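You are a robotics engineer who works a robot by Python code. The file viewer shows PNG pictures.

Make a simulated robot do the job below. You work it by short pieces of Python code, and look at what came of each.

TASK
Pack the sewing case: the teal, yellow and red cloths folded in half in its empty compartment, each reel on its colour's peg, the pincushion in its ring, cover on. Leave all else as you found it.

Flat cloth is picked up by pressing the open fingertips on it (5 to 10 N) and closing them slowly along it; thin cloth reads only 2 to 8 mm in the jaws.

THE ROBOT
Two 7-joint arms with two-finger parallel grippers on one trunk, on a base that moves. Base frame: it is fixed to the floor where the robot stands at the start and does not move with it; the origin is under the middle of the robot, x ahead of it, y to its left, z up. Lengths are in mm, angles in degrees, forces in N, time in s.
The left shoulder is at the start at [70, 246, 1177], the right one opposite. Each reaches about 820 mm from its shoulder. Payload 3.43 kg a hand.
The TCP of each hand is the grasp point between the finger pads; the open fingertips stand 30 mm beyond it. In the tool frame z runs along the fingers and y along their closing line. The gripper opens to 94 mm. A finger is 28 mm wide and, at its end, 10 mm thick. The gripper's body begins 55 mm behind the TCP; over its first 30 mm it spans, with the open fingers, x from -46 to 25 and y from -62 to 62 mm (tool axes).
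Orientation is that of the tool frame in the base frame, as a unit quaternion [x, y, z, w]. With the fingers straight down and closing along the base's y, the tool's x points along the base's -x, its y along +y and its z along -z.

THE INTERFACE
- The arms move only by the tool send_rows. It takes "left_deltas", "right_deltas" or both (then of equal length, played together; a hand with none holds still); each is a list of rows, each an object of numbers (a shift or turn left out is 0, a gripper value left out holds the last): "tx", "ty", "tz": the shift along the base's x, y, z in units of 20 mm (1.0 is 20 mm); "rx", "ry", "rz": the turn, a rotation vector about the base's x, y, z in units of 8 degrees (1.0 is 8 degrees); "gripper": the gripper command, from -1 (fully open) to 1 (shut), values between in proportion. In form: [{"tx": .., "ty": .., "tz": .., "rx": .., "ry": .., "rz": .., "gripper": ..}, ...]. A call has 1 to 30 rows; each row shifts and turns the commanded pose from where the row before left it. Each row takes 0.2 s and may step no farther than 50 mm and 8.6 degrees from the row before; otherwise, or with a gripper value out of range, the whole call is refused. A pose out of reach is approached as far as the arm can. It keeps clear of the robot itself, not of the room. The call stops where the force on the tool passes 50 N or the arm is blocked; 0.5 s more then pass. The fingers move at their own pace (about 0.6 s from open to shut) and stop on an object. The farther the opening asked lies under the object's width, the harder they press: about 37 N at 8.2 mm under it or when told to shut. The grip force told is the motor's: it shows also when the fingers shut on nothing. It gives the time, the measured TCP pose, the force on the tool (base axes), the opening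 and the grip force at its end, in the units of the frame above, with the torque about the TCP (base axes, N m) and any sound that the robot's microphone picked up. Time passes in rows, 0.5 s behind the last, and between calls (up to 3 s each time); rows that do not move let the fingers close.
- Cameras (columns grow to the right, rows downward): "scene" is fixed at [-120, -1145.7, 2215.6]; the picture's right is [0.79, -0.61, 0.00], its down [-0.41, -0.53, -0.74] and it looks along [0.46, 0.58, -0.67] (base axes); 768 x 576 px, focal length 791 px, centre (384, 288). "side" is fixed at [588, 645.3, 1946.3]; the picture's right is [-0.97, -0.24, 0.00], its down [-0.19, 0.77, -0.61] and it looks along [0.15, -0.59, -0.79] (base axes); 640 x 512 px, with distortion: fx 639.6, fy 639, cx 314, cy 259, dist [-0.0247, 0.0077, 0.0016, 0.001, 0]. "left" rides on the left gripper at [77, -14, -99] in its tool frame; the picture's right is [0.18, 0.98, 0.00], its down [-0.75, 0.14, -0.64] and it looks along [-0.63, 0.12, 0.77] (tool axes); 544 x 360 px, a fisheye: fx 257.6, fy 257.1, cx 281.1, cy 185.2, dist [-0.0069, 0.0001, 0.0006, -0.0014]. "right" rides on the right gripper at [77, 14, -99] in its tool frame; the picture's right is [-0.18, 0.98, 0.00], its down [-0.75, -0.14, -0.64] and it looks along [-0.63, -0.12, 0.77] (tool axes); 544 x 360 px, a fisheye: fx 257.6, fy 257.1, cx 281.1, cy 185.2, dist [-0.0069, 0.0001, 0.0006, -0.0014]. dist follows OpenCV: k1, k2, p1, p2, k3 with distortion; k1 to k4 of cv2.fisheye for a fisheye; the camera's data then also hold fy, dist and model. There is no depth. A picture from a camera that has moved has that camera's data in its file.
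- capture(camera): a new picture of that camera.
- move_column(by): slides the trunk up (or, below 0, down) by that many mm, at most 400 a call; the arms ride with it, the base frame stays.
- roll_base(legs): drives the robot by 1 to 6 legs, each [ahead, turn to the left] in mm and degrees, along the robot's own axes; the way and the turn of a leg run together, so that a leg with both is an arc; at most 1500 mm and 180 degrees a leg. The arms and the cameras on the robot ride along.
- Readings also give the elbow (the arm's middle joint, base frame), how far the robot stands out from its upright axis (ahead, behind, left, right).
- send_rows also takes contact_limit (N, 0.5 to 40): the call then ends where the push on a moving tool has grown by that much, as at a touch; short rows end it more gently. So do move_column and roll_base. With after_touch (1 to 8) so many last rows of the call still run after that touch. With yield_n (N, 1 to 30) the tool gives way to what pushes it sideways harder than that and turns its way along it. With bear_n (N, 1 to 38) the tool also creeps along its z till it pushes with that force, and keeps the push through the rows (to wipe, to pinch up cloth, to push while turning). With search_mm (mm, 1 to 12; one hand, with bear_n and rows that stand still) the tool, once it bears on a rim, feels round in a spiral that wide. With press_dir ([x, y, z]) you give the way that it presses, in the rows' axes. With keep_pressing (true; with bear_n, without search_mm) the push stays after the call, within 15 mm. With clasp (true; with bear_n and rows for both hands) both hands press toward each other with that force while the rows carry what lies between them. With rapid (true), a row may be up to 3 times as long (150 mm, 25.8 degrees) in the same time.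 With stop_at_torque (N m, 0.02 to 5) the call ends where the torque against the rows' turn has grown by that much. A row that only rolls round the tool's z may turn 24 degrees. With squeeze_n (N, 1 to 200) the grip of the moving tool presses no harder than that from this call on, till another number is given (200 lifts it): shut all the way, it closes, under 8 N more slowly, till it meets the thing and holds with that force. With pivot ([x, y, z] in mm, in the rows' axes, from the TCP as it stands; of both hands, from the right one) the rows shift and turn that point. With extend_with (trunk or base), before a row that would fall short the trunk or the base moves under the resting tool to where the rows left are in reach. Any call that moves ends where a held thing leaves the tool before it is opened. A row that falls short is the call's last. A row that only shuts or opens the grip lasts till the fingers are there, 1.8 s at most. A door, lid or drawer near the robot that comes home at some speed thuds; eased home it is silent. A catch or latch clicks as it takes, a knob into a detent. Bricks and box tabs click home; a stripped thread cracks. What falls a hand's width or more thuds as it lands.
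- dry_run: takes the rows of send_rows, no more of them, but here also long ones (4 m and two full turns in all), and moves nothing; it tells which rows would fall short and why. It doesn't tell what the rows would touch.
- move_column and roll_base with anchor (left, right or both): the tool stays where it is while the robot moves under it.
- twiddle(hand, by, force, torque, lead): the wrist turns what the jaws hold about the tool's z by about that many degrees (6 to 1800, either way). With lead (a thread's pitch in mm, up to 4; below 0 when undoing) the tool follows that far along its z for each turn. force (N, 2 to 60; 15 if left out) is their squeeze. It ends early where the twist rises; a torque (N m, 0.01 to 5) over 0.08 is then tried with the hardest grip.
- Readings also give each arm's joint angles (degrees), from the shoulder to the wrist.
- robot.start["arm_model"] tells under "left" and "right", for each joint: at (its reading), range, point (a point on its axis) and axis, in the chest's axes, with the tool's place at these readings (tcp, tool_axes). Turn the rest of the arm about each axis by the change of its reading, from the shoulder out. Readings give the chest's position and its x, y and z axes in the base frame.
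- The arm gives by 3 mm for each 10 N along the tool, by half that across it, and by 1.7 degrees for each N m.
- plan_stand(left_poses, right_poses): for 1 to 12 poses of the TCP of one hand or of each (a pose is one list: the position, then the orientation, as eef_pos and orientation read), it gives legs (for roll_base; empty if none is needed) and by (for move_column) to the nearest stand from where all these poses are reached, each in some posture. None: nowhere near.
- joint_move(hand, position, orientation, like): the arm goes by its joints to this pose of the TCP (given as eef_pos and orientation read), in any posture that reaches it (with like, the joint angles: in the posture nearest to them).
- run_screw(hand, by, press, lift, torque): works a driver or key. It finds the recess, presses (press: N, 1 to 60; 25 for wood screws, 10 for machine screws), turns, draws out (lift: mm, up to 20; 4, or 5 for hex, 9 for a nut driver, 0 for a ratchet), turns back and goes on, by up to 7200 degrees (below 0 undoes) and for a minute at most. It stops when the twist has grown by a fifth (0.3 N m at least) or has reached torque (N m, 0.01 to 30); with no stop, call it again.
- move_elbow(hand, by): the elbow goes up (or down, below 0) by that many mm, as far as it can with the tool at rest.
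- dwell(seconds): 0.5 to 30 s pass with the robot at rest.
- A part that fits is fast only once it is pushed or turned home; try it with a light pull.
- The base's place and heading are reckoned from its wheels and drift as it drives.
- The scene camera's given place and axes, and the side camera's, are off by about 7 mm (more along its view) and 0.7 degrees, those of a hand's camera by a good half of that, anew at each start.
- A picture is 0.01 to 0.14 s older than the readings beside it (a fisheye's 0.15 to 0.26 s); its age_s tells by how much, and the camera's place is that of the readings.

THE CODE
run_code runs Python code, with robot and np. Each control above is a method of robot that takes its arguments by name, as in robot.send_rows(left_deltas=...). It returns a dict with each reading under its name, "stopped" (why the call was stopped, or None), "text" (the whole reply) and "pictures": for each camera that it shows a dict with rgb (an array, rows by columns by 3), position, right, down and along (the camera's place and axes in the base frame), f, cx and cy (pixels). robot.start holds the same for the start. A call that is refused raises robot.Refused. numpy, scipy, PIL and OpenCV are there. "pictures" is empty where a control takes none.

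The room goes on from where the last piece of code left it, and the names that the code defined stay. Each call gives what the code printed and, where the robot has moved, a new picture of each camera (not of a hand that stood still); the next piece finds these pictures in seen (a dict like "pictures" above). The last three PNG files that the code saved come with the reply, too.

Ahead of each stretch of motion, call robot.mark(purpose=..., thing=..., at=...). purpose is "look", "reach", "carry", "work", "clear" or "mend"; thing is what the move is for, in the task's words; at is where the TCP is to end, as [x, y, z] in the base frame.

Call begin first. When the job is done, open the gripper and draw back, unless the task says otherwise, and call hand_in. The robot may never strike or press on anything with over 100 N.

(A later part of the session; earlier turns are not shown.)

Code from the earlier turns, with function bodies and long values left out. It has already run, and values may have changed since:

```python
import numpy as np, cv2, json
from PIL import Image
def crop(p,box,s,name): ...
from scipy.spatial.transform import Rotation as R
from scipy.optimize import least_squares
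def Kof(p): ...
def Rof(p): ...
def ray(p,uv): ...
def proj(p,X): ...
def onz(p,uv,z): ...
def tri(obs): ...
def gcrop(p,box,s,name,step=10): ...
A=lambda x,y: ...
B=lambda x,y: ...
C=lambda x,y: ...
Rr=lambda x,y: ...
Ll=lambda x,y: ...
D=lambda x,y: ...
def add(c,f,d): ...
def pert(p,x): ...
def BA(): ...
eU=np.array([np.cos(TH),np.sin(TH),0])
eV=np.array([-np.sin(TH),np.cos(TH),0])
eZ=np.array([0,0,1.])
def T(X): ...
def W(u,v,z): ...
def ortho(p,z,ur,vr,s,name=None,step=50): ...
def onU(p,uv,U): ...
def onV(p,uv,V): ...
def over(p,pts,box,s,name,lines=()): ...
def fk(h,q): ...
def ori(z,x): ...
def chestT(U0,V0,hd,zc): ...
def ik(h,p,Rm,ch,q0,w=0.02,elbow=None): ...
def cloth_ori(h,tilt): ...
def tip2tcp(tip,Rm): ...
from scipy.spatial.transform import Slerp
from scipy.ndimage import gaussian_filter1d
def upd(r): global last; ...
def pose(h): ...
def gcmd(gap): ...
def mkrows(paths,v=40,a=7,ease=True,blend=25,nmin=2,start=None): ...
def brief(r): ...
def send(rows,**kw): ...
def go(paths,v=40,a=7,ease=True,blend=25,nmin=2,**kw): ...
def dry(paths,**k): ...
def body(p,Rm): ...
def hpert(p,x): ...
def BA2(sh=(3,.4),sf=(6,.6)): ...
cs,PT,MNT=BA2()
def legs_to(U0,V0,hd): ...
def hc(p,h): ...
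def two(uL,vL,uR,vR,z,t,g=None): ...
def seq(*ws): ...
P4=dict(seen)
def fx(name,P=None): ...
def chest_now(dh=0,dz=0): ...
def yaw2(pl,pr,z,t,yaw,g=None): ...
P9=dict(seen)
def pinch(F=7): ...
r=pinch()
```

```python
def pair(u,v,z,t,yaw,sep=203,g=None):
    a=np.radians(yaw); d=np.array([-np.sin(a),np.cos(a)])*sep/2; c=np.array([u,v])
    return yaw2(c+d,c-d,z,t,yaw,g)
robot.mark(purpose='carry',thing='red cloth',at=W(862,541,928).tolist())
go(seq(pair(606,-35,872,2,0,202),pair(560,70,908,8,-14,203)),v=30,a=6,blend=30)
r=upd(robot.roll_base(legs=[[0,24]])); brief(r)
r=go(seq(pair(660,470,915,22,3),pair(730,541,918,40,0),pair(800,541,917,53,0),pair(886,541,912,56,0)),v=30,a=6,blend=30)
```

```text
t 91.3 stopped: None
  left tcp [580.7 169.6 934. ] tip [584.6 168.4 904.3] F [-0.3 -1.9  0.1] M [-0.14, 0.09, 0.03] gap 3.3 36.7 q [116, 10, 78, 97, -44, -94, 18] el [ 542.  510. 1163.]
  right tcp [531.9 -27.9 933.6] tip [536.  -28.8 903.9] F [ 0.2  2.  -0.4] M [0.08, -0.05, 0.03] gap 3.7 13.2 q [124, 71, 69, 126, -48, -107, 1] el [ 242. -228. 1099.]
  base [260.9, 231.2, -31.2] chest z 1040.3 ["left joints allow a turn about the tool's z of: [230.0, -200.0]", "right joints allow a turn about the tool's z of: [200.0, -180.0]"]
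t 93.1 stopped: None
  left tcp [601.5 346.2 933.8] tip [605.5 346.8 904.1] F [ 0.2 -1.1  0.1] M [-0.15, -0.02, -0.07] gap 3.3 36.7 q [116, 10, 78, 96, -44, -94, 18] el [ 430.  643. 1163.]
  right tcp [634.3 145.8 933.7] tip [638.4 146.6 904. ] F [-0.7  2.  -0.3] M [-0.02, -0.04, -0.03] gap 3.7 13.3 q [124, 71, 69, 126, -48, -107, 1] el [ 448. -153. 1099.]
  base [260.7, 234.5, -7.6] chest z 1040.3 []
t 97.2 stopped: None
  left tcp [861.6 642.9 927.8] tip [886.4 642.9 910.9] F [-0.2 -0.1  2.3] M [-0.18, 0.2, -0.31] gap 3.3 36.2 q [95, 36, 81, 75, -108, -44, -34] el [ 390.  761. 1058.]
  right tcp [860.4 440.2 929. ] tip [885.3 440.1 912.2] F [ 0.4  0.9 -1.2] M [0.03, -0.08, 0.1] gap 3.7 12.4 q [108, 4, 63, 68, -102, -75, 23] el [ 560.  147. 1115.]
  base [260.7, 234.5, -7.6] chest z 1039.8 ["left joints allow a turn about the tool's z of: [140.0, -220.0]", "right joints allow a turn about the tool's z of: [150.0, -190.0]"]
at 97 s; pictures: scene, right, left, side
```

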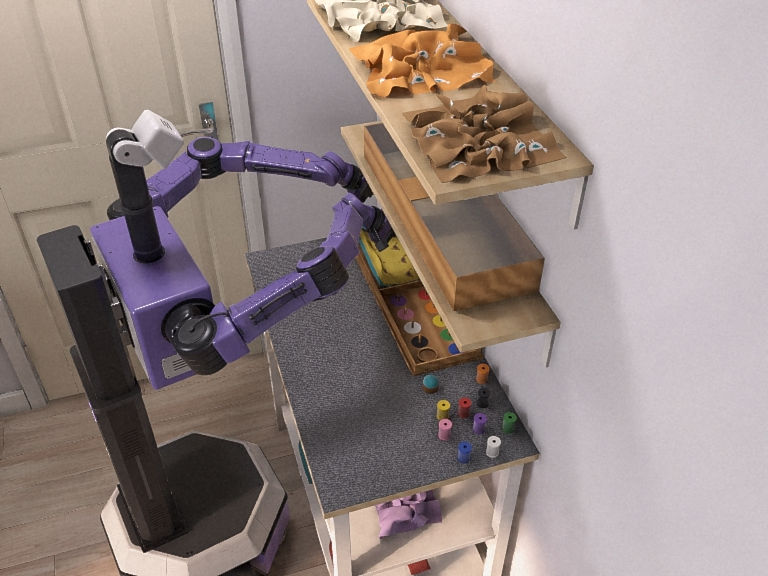

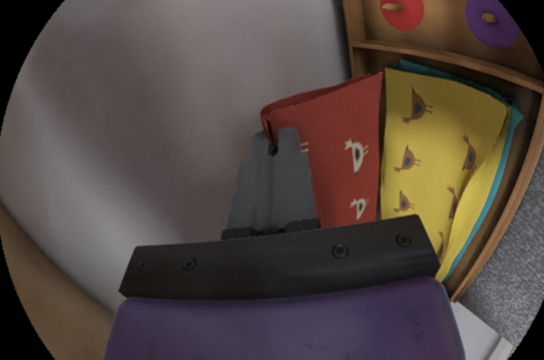

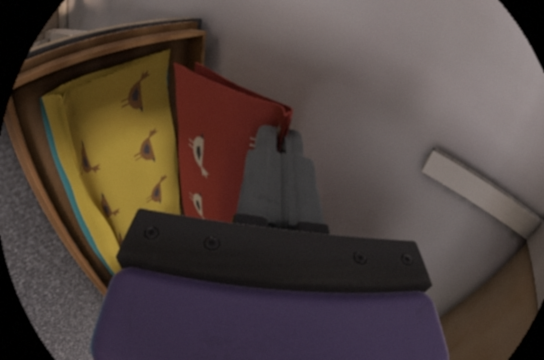

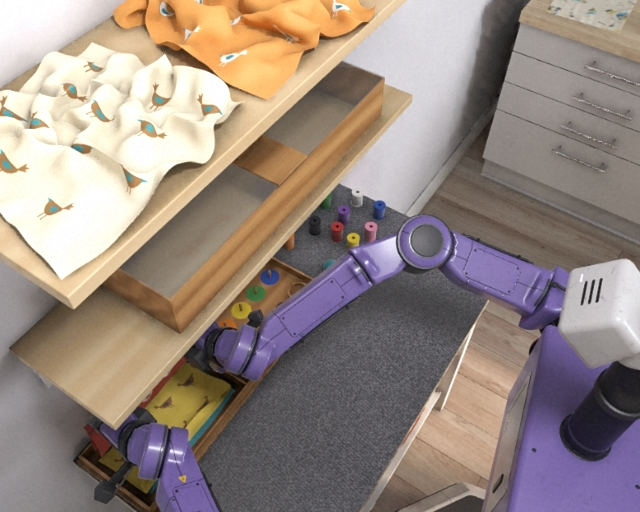

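```python
P10=dict(seen)
ortho(hc(P10['right'],'right'),781,(740,960),(370,560),3.4,'c.png',step=20)
ortho(hc(P10['left'],'left'),781,(740,960),(540,730),3.4,'b.png',step=20)
Image.fromarray(np.hstack([np.array(Image.open('b.png')),np.array(Image.open('c.png'))])).save('b.png')
ortho(hc(P4['right'],'right'),781,(740,960),(370,560),3.4,'c.png',step=20)
ortho(hc(P4['left'],'left'),781,(740,960),(540,730),3.4,'a.png',step=20)
Image.fromarray(np.hstack([np.array(Image.open('a.png')),np.array(Image.open('c.png'))])).save('a.png')
im=np.hstack([cv2.resize(P10['right']['rgb'][30:240,370:544],None,fx=4,fy=4,interpolation=cv2.INTER_CUBIC),cv2.resize(P10['left']['rgb'][30:240,10:184],None,fx=4,fy=4,interpolation=cv2.INTER_CUBIC)]); Image.fromarray((255*(im/255.)**.7).astype(np.uint8)).save('c.png')
```

```text
at 97 s; pictures: b.png, a.png, c.png
```

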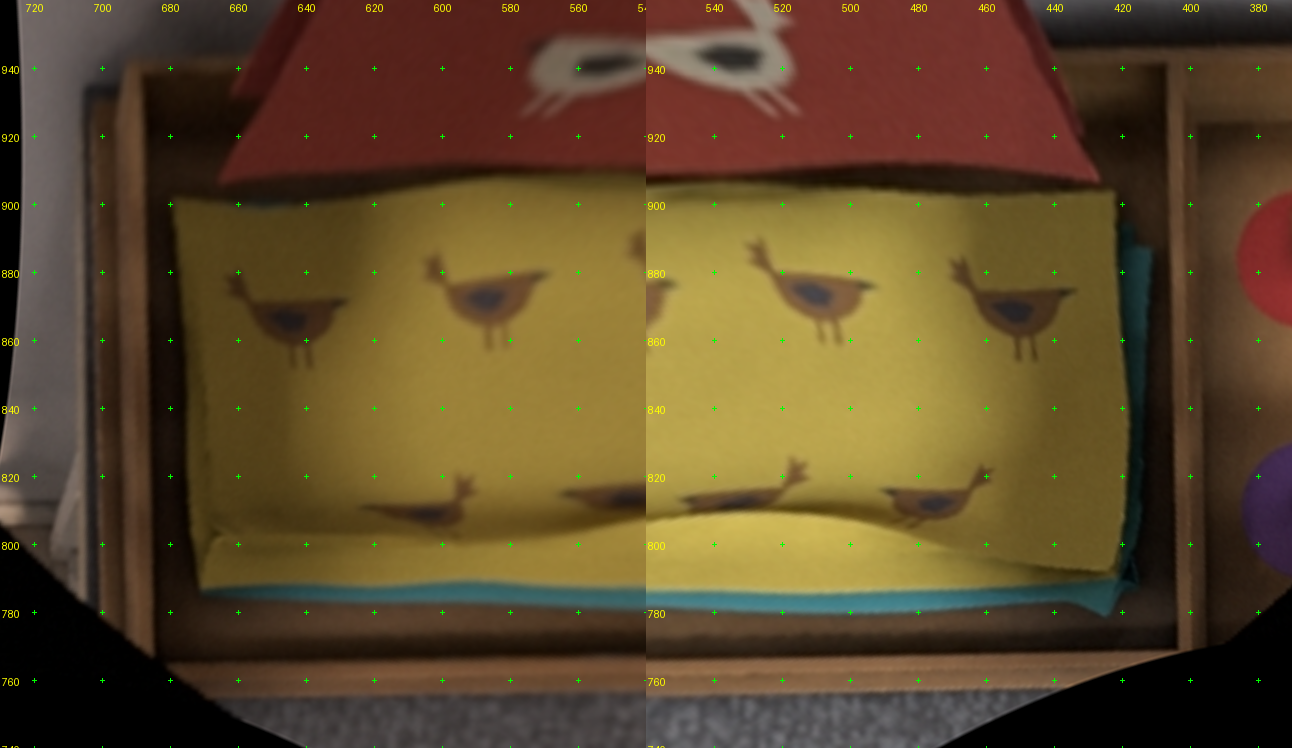

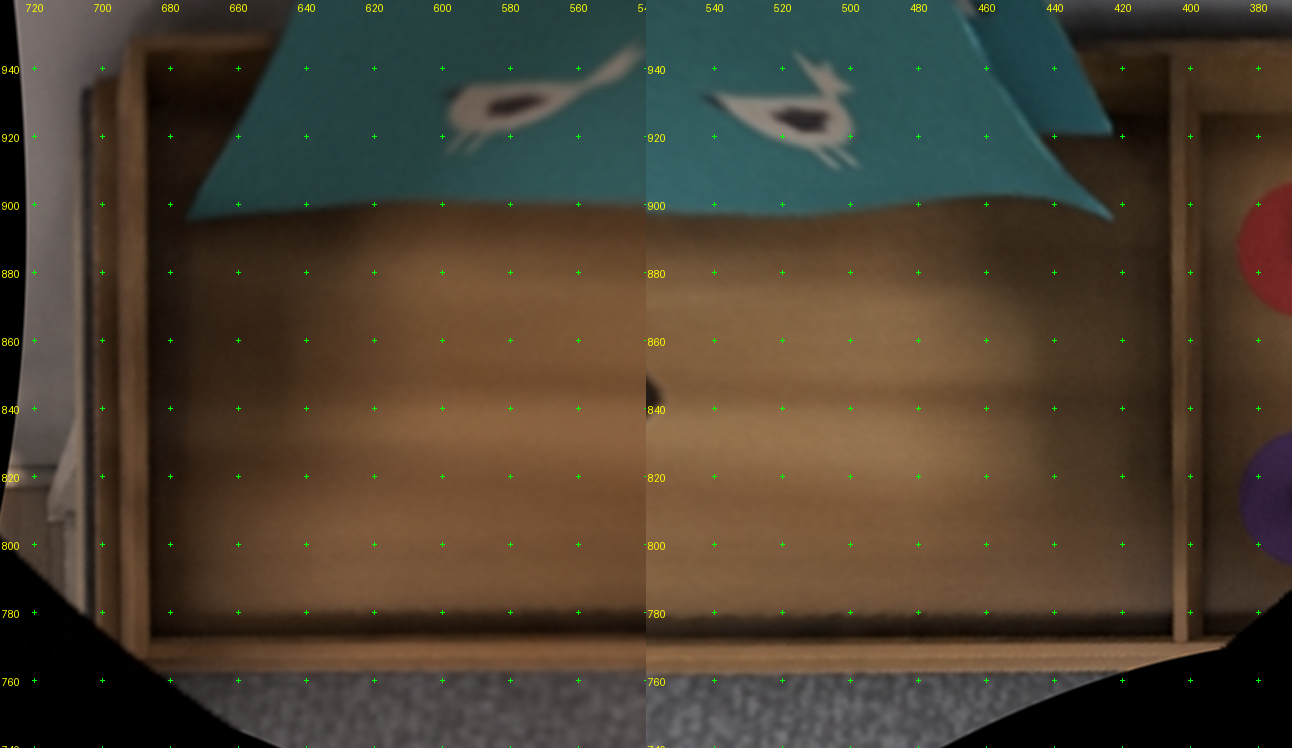

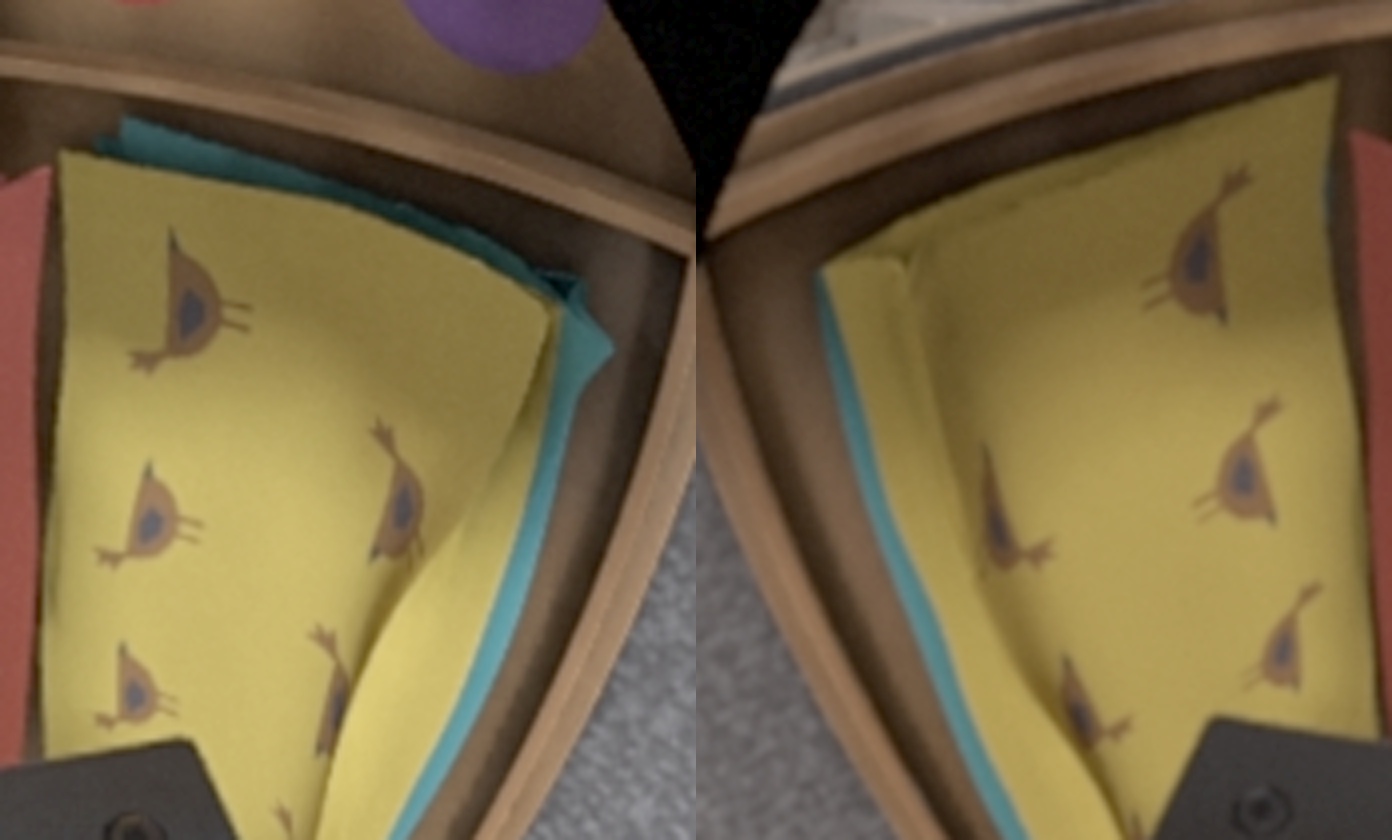

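```python
robot.mark(purpose='carry',thing='red cloth',at=W(771,542,821).tolist())
r=go(seq(pair(907,542,882,56,0),pair(884,542,876,56,0),pair(850,542,848,57,0),pair(816,542,818,58,0),pair(796,542,805,58,0)),v=12,a=4,blend=6)
```

```text
t 101.8 stopped: None
  left tcp [770.1 643.4 821.9] tip [795.5 643.5 806. ] F [ 0.4 -0.8  2.5] M [-0.15, 0.26, -0.3] gap 3.3 36.9 q [83, 51, 80, 98, -141, -43, -8] el [ 330.  809. 1010.]
  right tcp [771.4 440.2 820.9] tip [796.9 440.1 805. ] F [ 0.9  1.6 -0.9] M [0.02, -0.02, 0.1] gap 3.7 12.8 q [103, 3, 55, 86, -111, -84, 51] el [ 564.  154. 1091.]
  base [260.7, 234.5, -7.6] chest z 1040.1 ["left joints allow a turn about the tool's z of: [220.0, -220.0]", "right joints allow a turn about the tool's z of: [160.0, -230.0]"]
at 102 s; pictures: scene, right, left, side
```

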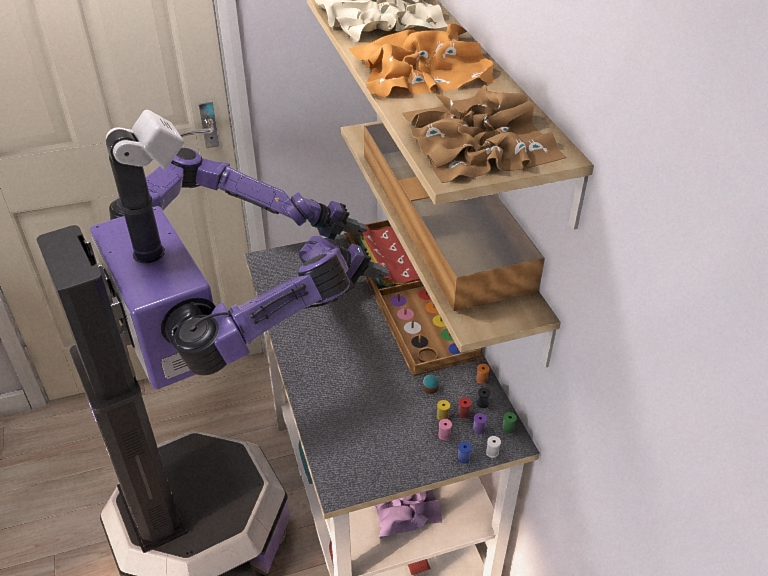

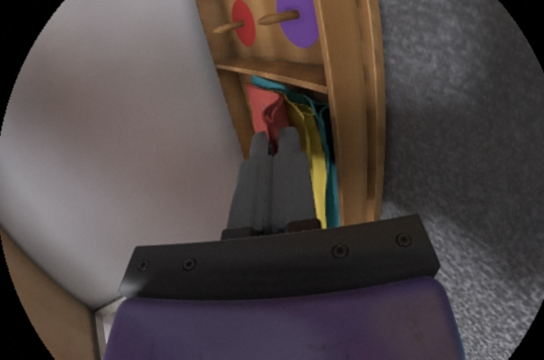

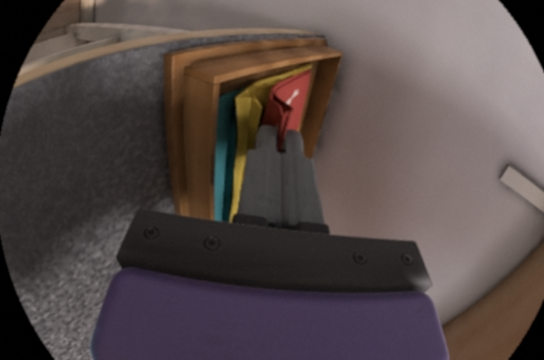

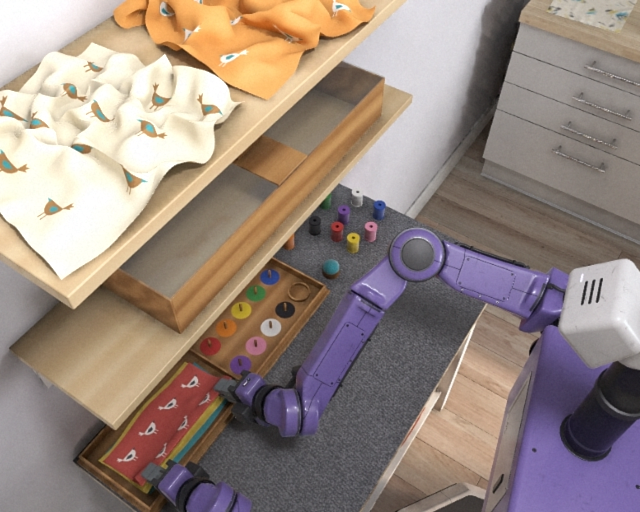

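```python
P11=dict(seen)
ortho(fx('side',P11),770,(730,960),(380,720),3.6,'a.png',step=20)
im=np.hstack([cv2.resize(P11[h]['rgb'][50:200,220:340],None,fx=5.8,fy=5.8,interpolation=cv2.INTER_CUBIC) for h in('right','left')]); Image.fromarray((255*(im/255.)**.7).astype(np.uint8)).save('c.png')
```

```text
at 102 s; pictures: a.png, c.png
```

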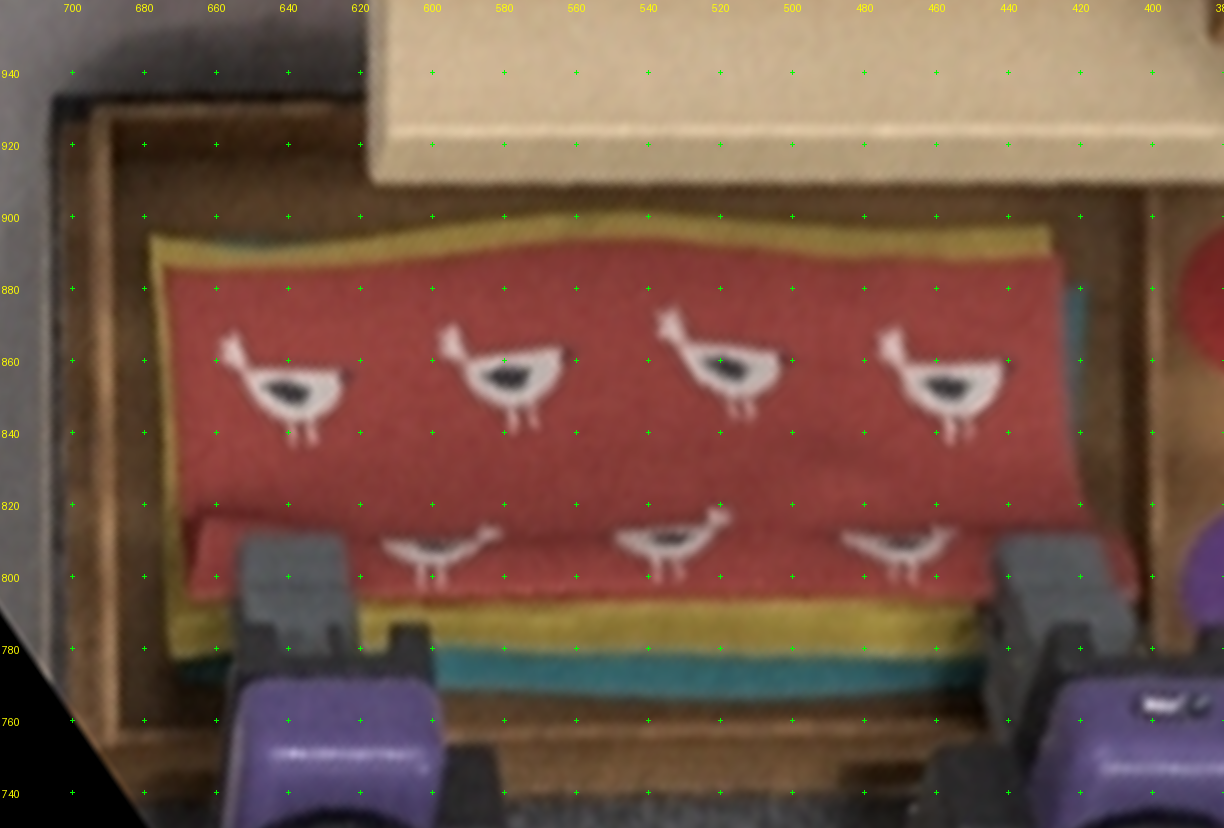

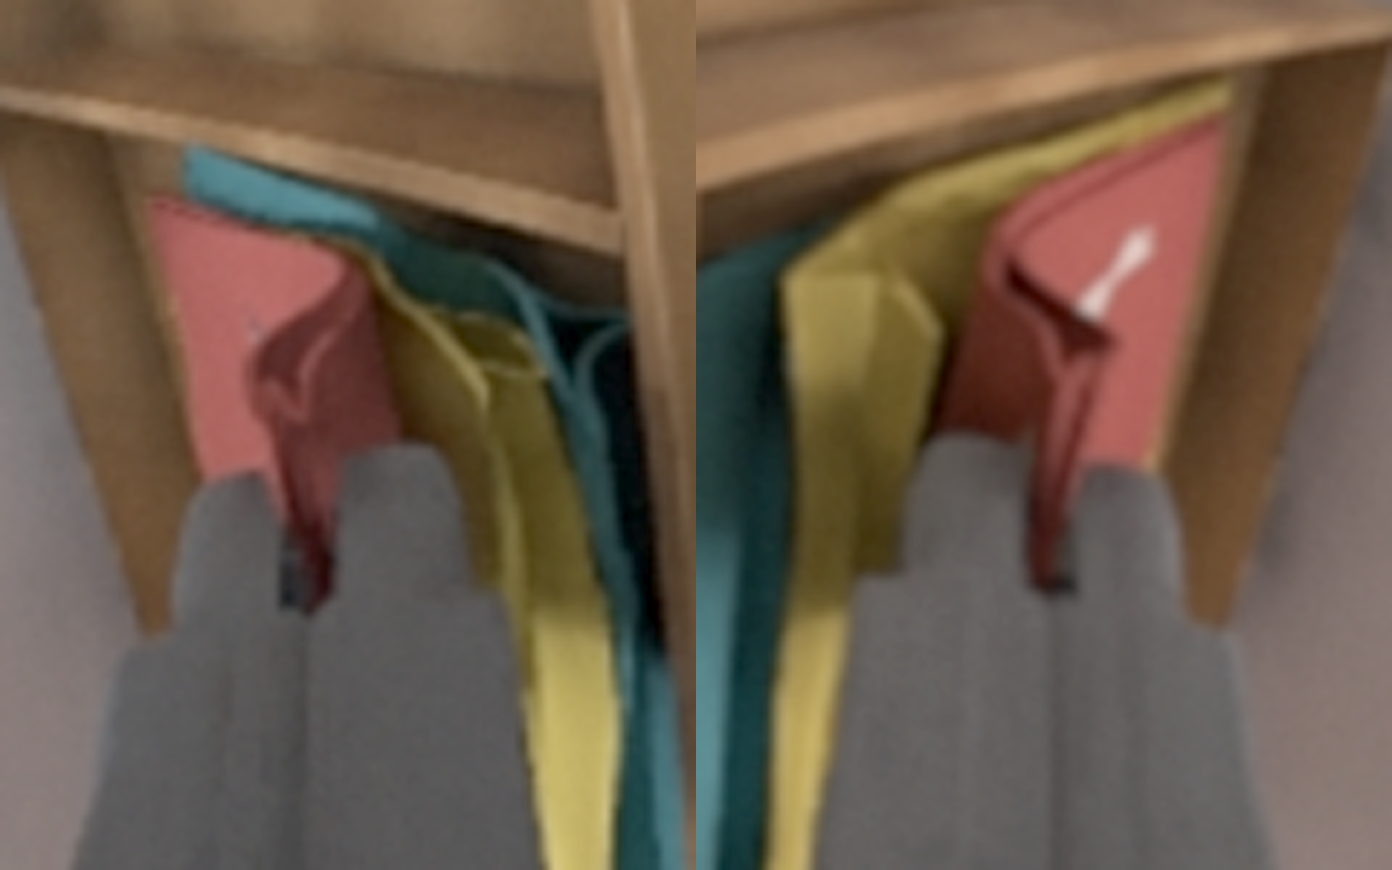

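```python
robot.mark(purpose='carry',thing='red cloth',at=W(763,542,816).tolist())
rows=mkrows(seq(pair(790,542,802,62,0)),v=6,a=4)
for k in rows: rows[k]+= [{'gripper':gcmd(13)},{'tx':0.}]
send(rows)
robot.mark(purpose='clear',thing='red cloth',at=W(720,542,840).tolist())
r=go(seq(pair(770,542,812,62,0),pair(746,542,828,60,0)),v=12,blend=5)
```

```text
t 107.8 stopped: None
  left tcp [763.9 643.9 816.1] tip [790.5 643.9 802.1] F [0.4 1.4 2.5] M [-0.1, 0.22, -0.27] gap 13.3 0.1 q [78, 53, 82, 100, -153, -42, -2] el [321. 813. 997.]
  right tcp [763.9 440.7 815.8] tip [790.4 440.7 801.9] F [ 1.3 -0.7 -1.1] M [0.01, -0.07, 0.09] gap 12.7 0.0 q [102, 2, 54, 87, -114, -88, 56] el [ 563.  159. 1085.]
  base [260.7, 234.5, -7.6] chest z 1040.9 ["left joints allow a turn about the tool's z of: [200.0, -210.0]", "right joints allow a turn about the tool's z of: [150.0, -230.0]"]
t 109.5 stopped: None
  left tcp [719.7 644.  843.3] tip [745.7 644.  828.4] F [0.3 1.6 2.7] M [-0.13, 0.23, -0.3] gap 13.3 0.0 q [81, 61, 83, 112, -145, -48, -5] el [ 286.  831. 1011.]
  right tcp [719.5 440.3 843.6] tip [745.6 440.4 828.7] F [ 1.  -0.8 -1.1] M [-0.01, -0.08, 0.07] gap 12.7 0.0 q [108, 3, 57, 97, -107, -94, 60] el [ 559.  152. 1113.]
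  base [260.7, 234.5, -7.6] chest z 1039.6 ["left joints allow a turn about the tool's z of: [220.0, -210.0]", "right joints allow a turn about the tool's z of: [160.0, -230.0]"]
at 110 s; pictures: scene, right, left, side
```

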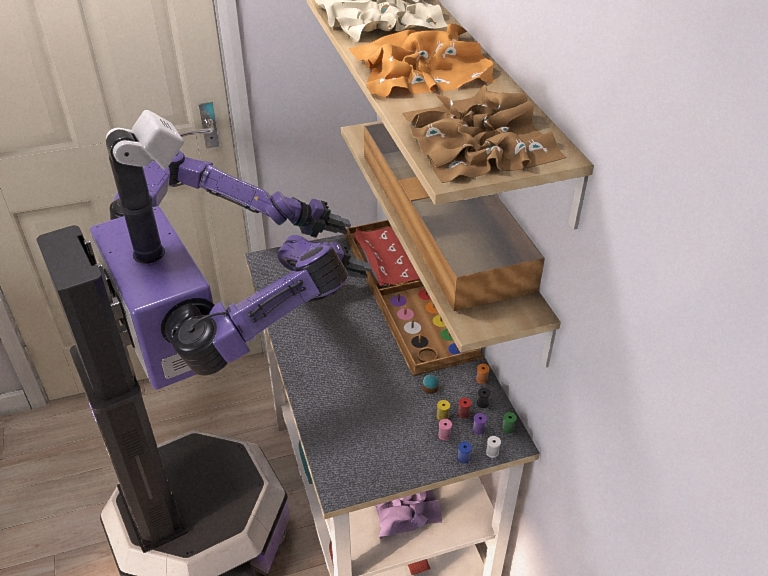

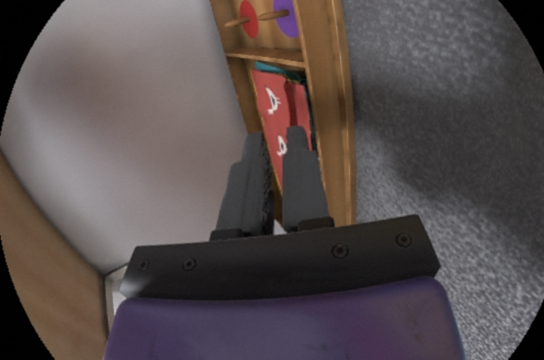

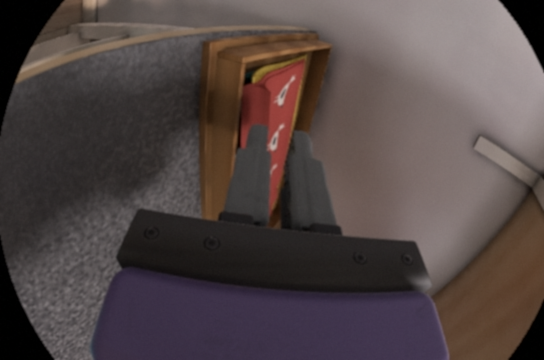

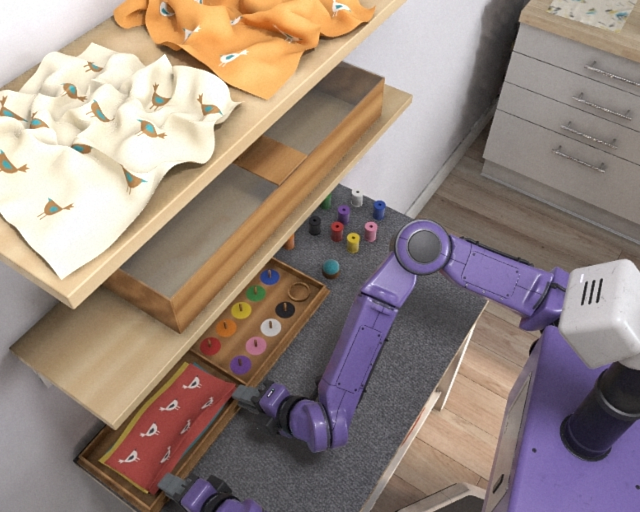

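```python
P12=dict(seen)
ortho(fx('side',P12),781,(730,960),(380,720),3.6,'a.png',step=20)
im=np.hstack([cv2.resize(P12[h]['rgb'][30:200,220:340],None,fx=5.5,fy=5.5,interpolation=cv2.INTER_CUBIC) for h in('right','left')]); Image.fromarray((255*(im/255.)**.7).astype(np.uint8)).save('c.png')
crop(P12['scene'],(335,210,435,310),9,'b.png')
```

```text
at 110 s; pictures: a.png, c.png, b.png
```

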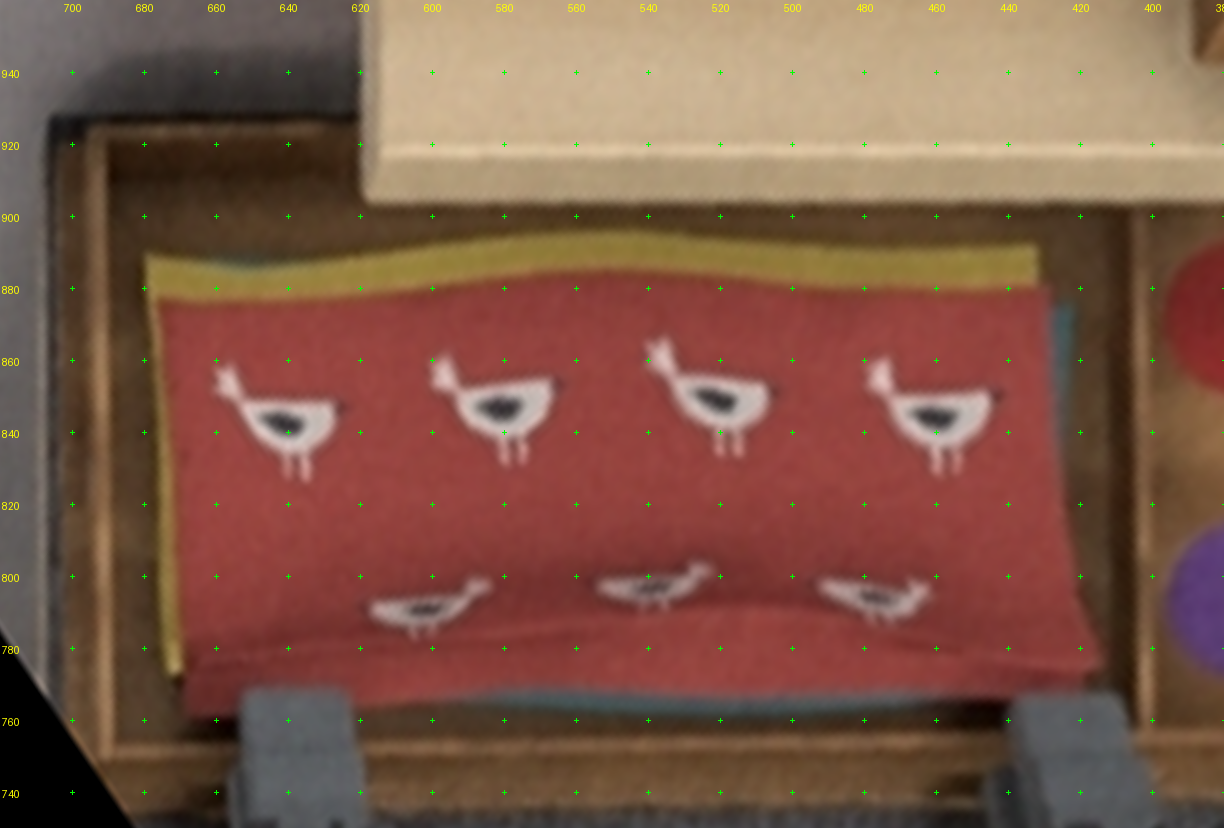

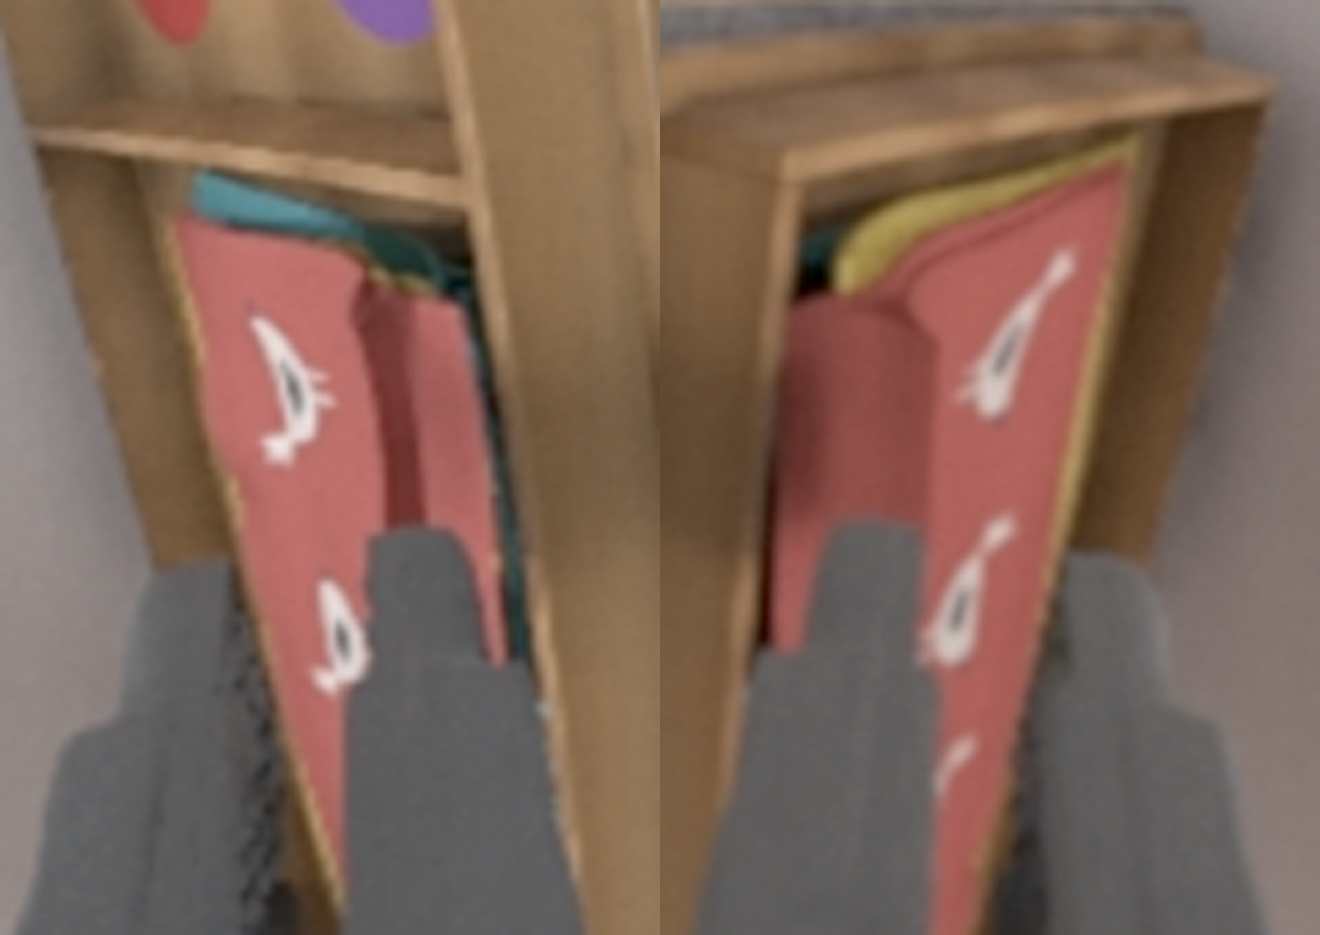

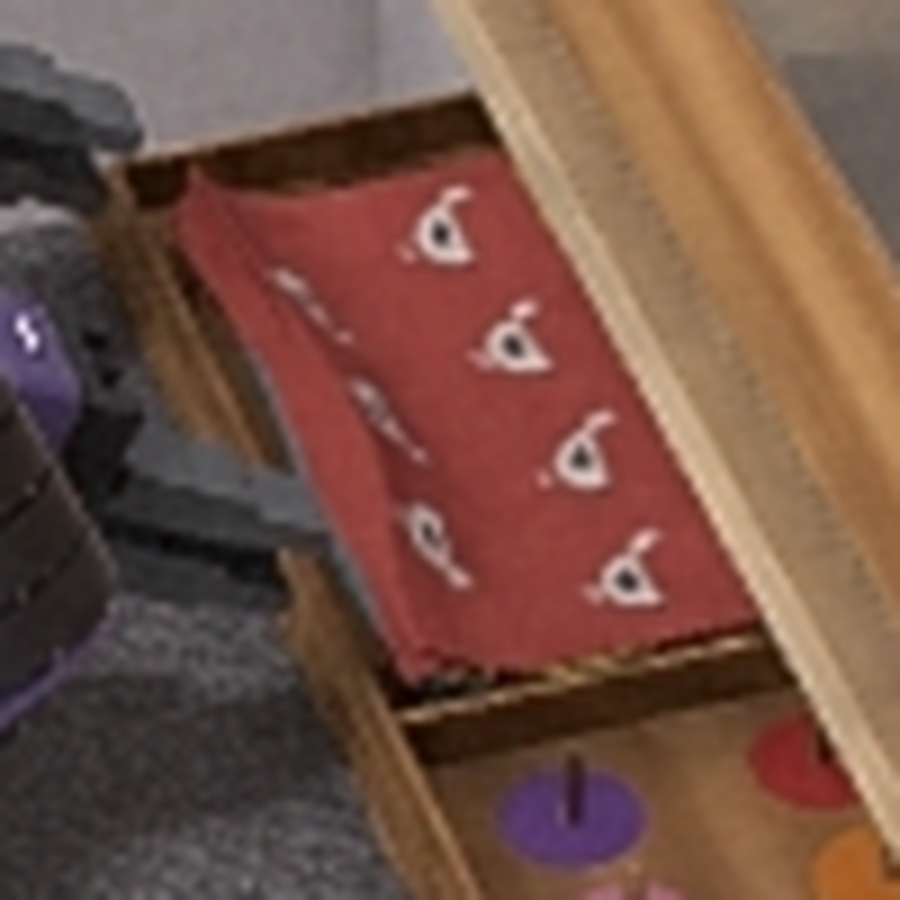

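```python
def reel_ori(tilt=40,yaw=0):
    d=eU*np.cos(np.radians(yaw))+eV*np.sin(np.radians(yaw)); s,c=np.sin(np.radians(tilt)),np.cos(np.radians(tilt))
    return ori(d*s-eZ*c,d*c+eZ*s)
RO=reel_ori()
def gp(u,v,z,Rm=None):   # TCP that puts the grip point (13 mm past the TCP) at u,v,z
    Rm=RO if Rm is None else Rm
    return W(u,v,z)-13*Rm[:,2]
Lm=cloth_ori('left',35)
mid=Slerp([0,1],R.from_matrix([pose('right')[1],RO]))(.45).as_matrix()
path={'right':[(gp(765,370,870,mid),mid,25),(gp(850,235,865),RO,37)],'left':[(tip2tcp(W(680,655,862),cloth_ori('left',48)),cloth_ori('left',48)),(tip2tcp(W(610,665,880),Lm),Lm)]}
dry(path,v=35,a=7.5)
robot.mark(purpose='reach',thing='red reel',at=gp(834,-43,792).tolist())
r=go(path,v=35,a=7.5,blend=40)
```

```text
14 rows: every row is in reach
t 113.2 stopped: None
  left tcp [592.9 664.7 904.3] tip [610.1 664.7 879.7] F [0.6 1.  1.4] M [-0.14, 0.11, -0.11] gap 13.3 0.1 q [101, 78, 82, 129, -88, -76, -24] el [ 205.  852. 1053.]
  right tcp [841.4 234.6 875. ] tip [860.7 234.4 852. ] F [ 0.4 -0.1 -0.6] M [-0.05, -0.02, 0.0] gap 36.7 0.1 q [122, 35, 46, 97, -94, -60, -80] el [ 537.  -13. 1154.]
  base [260.7, 234.5, -7.6] chest z 1039.4 ["left joints allow a turn about the tool's z of: [140.0, -190.0]", "right joints allow a turn about the tool's z of: [250.0, -90.0]"]
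at 113 s; pictures: scene, right, left, side
```

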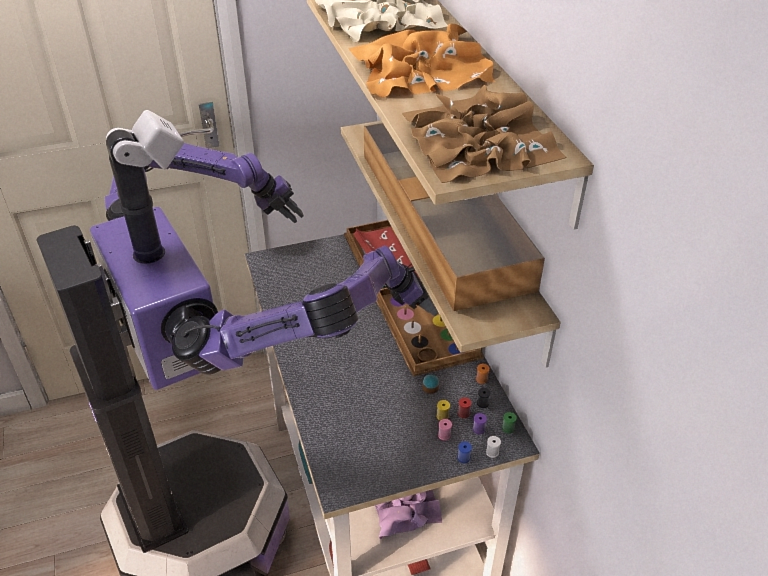

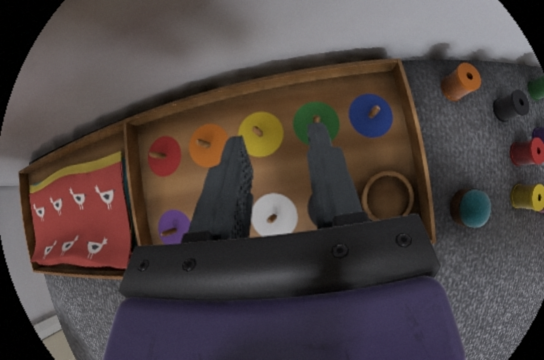

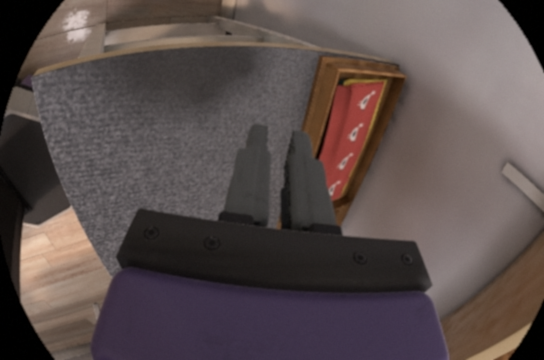

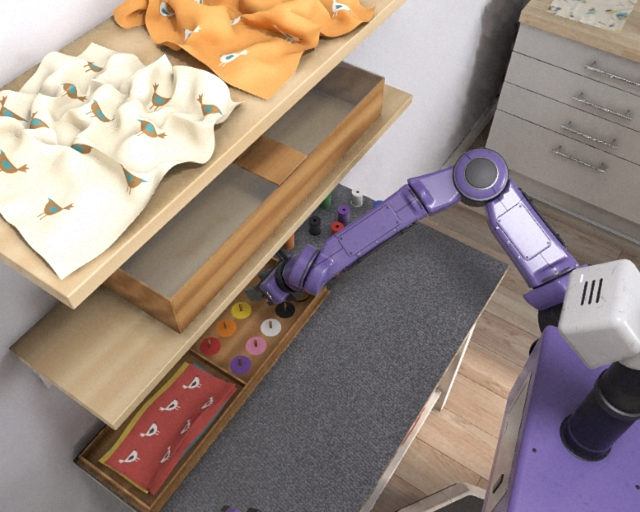

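```python
P13=dict(seen)
r=go({'right':[(gp(828,-43,840),RO)]},v=40)
ortho(hc(P13['right'],'right'),761,(760,960),(90,420),4,'a.png',step=20);
```

```text
t 115.6 stopped: None
  left tcp [593.  664.8 904.8] tip [610.1 664.8 880.2] F [0.3 1.3 1.3] M [-0.17, 0.08, -0.16] gap 13.3 0.1 q [101, 78, 82, 129, -88, -76, -24] el [ 205.  852. 1053.]
  right tcp [819.2 -42.6 850. ] tip [838.5 -42.7 827. ] F [ 0.1  0.  -0.9] M [-0.03, -0.05, -0.01] gap 36.7 0.1 q [139, 83, 31, 104, -100, -54, -121] el [ 400. -185. 1061.]
  base [260.7, 234.5, -7.6] chest z 1039.3 ["right joints allow a turn about the tool's z of: [290.0, -50.0]"]
at 116 s; pictures: scene, right, side, a.png
```

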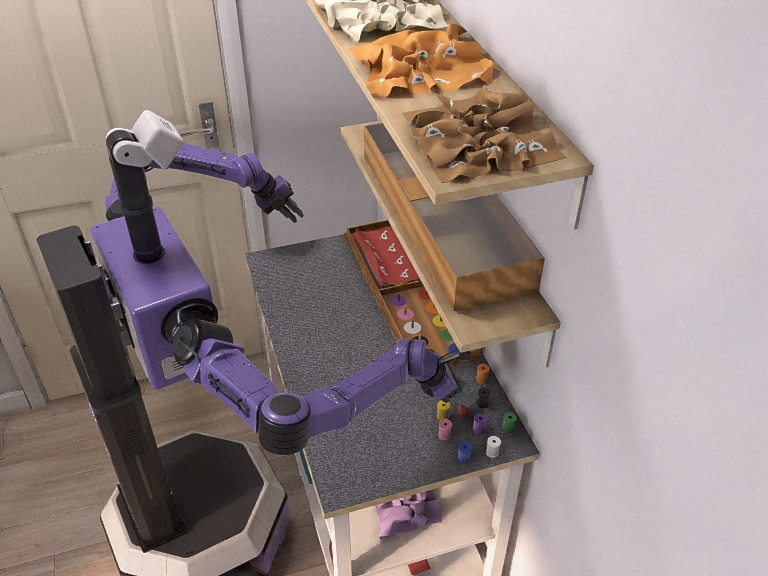

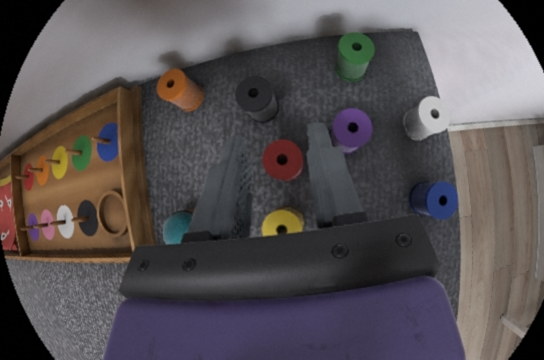

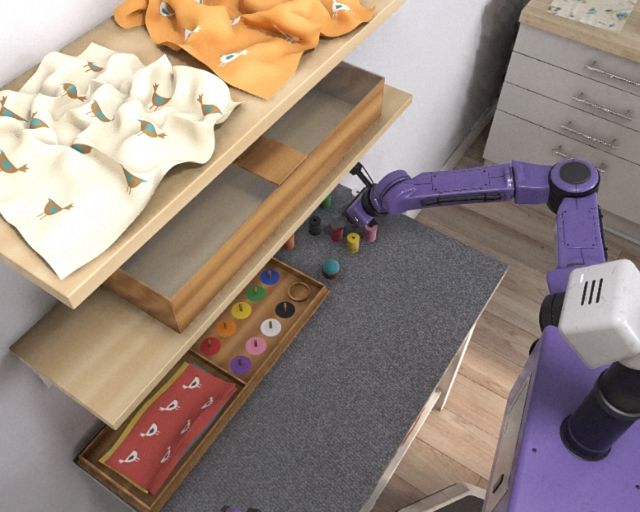

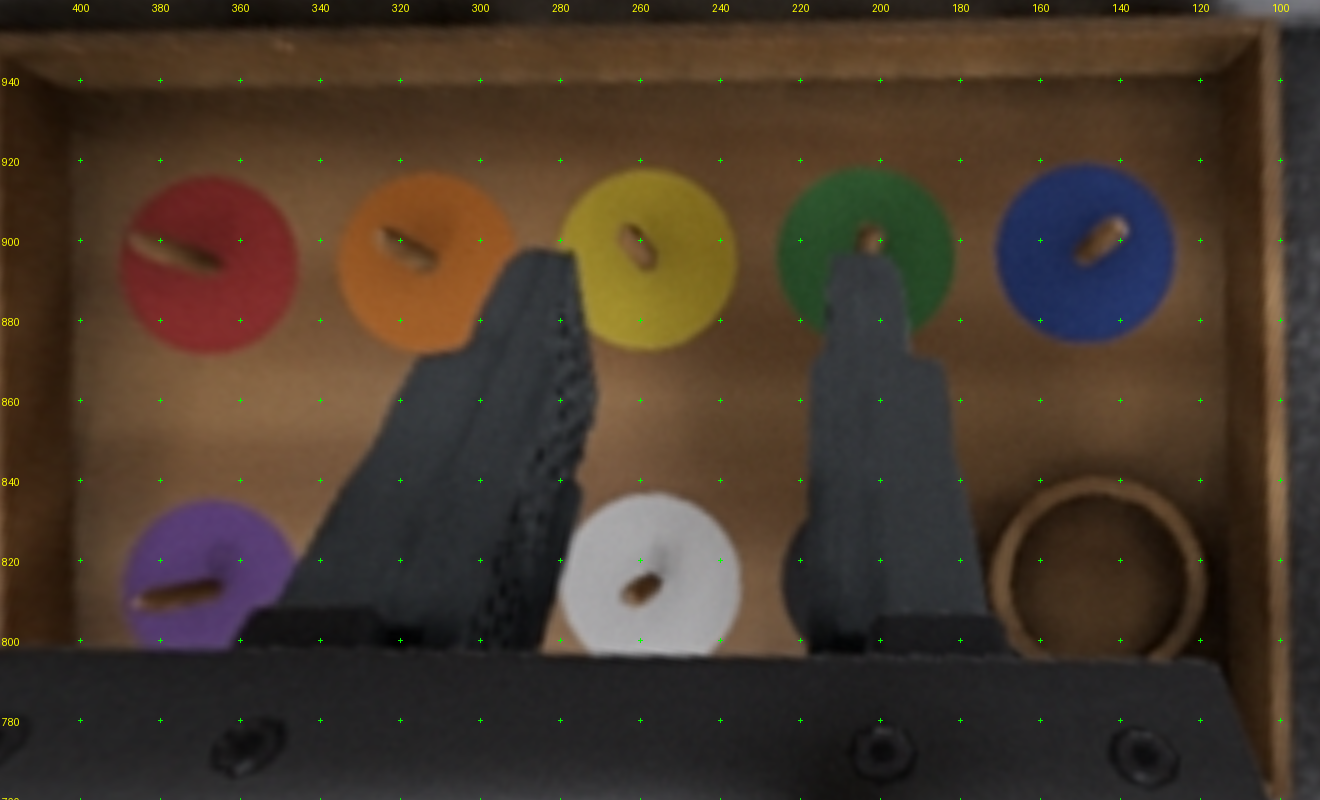

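```python
P14=dict(seen)
from scipy.ndimage import map_coordinates
def sample(p,X):
    uv=proj(p,X.reshape(-1,3)); im=p['rgb'].astype(float)
    return np.stack([map_coordinates(im[...,c],[uv[:,1],uv[:,0]],order=1,mode='nearest') for c in range(3)],-1).reshape(X.shape[:-1]+(3,))
def circ(p,u,v,z,r0,span,chroma=False,it=3,fixr=None,angs=None):
    c=np.array([u,v],float); r=r0
    for k in range(it):
        an=np.linspace(0,2*np.pi,72,endpoint=False) if angs is None else np.radians(angs); rs=np.arange(max(.3,r-span),r+span,.1)
        X=(c[0]+np.cos(an)[:,None]*rs)[...,None]*eU+(c[1]+np.sin(an)[:,None]*rs)[...,None]*eV+z*eZ
        I=gaussian_filter1d(sample(p,X),4,axis=1,mode='nearest')
        g=np.linalg.norm(np.gradient(I,axis=1),axis=2); j=g.argmax(1); w=g.max(1)
        ok=(j>1)&(j<len(rs)-2)&(w>.3*np.median(w))
        P=c+np.c_[np.cos(an),np.sin(an)][ok]*rs[j[ok]][:,None]
        f=lambda x:np.linalg.norm(P-x[:2],axis=1)-(fixr or x[2])
        s=least_squares(f,[*c,r],loss='cauchy',f_scale=.25); c=s.x[:2]; r=fixr or s.x[2]; span=max(1.5,span*.6)
    return c,r,int((abs(s.fun)<.5).sum())
p13,p14=hc(P13['right'],'right'),hc(P14['right'],'right')
discs=dict(red=(894,367.5),orange=(895,313),yellow=(895.5,258.5),green=(896,203.5),blue=(897,148.5),purple=(813,367),white=(814.5,257.5),black=(815,202.5))
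for k,(u,v) in discs.items(): print(k,*[np.round(x,2).tolist() for x in circ(p13,u,v,761,22.4,3)])
holes=dict(r_red=(283,158),r_black=(253,92),r_orange=(169,83),r_green=(356,46),r_purple=(353,128),r_white=(434,114),r_blue=(443,200),r_yel=(282,229))
for k,uv in holes.items():
    t=T(onz(p14,uv,792.5)); c,r,n=circ(p14,t[0],t[1],792.5,3.6,2); c2,r2,n2=circ(p14,c[0],c[1],792.5,13.5,2); print(k,np.round(c,2).tolist(),round(r,2),n,np.round(c2,2).tolist(),round(r2,2),n2,'orig',T(PT[k]))
ortho(p14,792.5,(740,950),(-190,110),4.4,'a.png',step=20)
gcrop(P14['right'],(0,70,210,290),5.5,'b.png');gcrop(P13['right'],(340,40,544,260),5.5,'c.png')
```

```text
red [893.72, 367.81] 22.21 69
orange [894.42, 313.14] 22.35 58
yellow [895.17, 258.45] 22.41 61
green [895.95, 203.64] 22.15 63
blue [896.73, 148.74] 22.3 72
purple [812.93, 367.13] 22.07 40
white [814.07, 257.48] 22.59 52
black [815.64, 202.92] 21.81 29
r_red [838.48, -40.93] 3.9 72 [838.42, -41.2] 14.76 61 orig [826.3 -42.  792.3]
r_black [893.88, -26.82] 3.98 72 [893.09, -27.26] 15.2 62 orig [881.1 -27.7 792.3]
r_orange [922.08, 45.18] 3.8 72 [921.66, 44.84] 14.96 56 orig [907.4  42.3 794.1]
r_green [920.57, -114.3] 3.98 72 [920.43, -114.31] 14.81 57 orig [ 907.3 -112.1  790.5]
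r_purple [854.06, -96.13] 3.83 72 [854.01, -95.97] 14.94 69 orig [841.6 -95.3 792.4]
r_white [857.65, -166.48] 3.88 72 [857.53, -166.41] 14.95 44 orig [ 845.7 -164.2  791.3]
r_blue [789.4, -160.69] 3.79 72 [789.43, -160.66] 14.92 61 orig [ 778.9 -157.6  791.7]
r_yel [787.45, -32.89] 3.84 54 [787.6, -32.87] 14.84 41 orig [776.3 -33.5 792.3]
at 116 s; pictures: a.png, b.png, c.png
```

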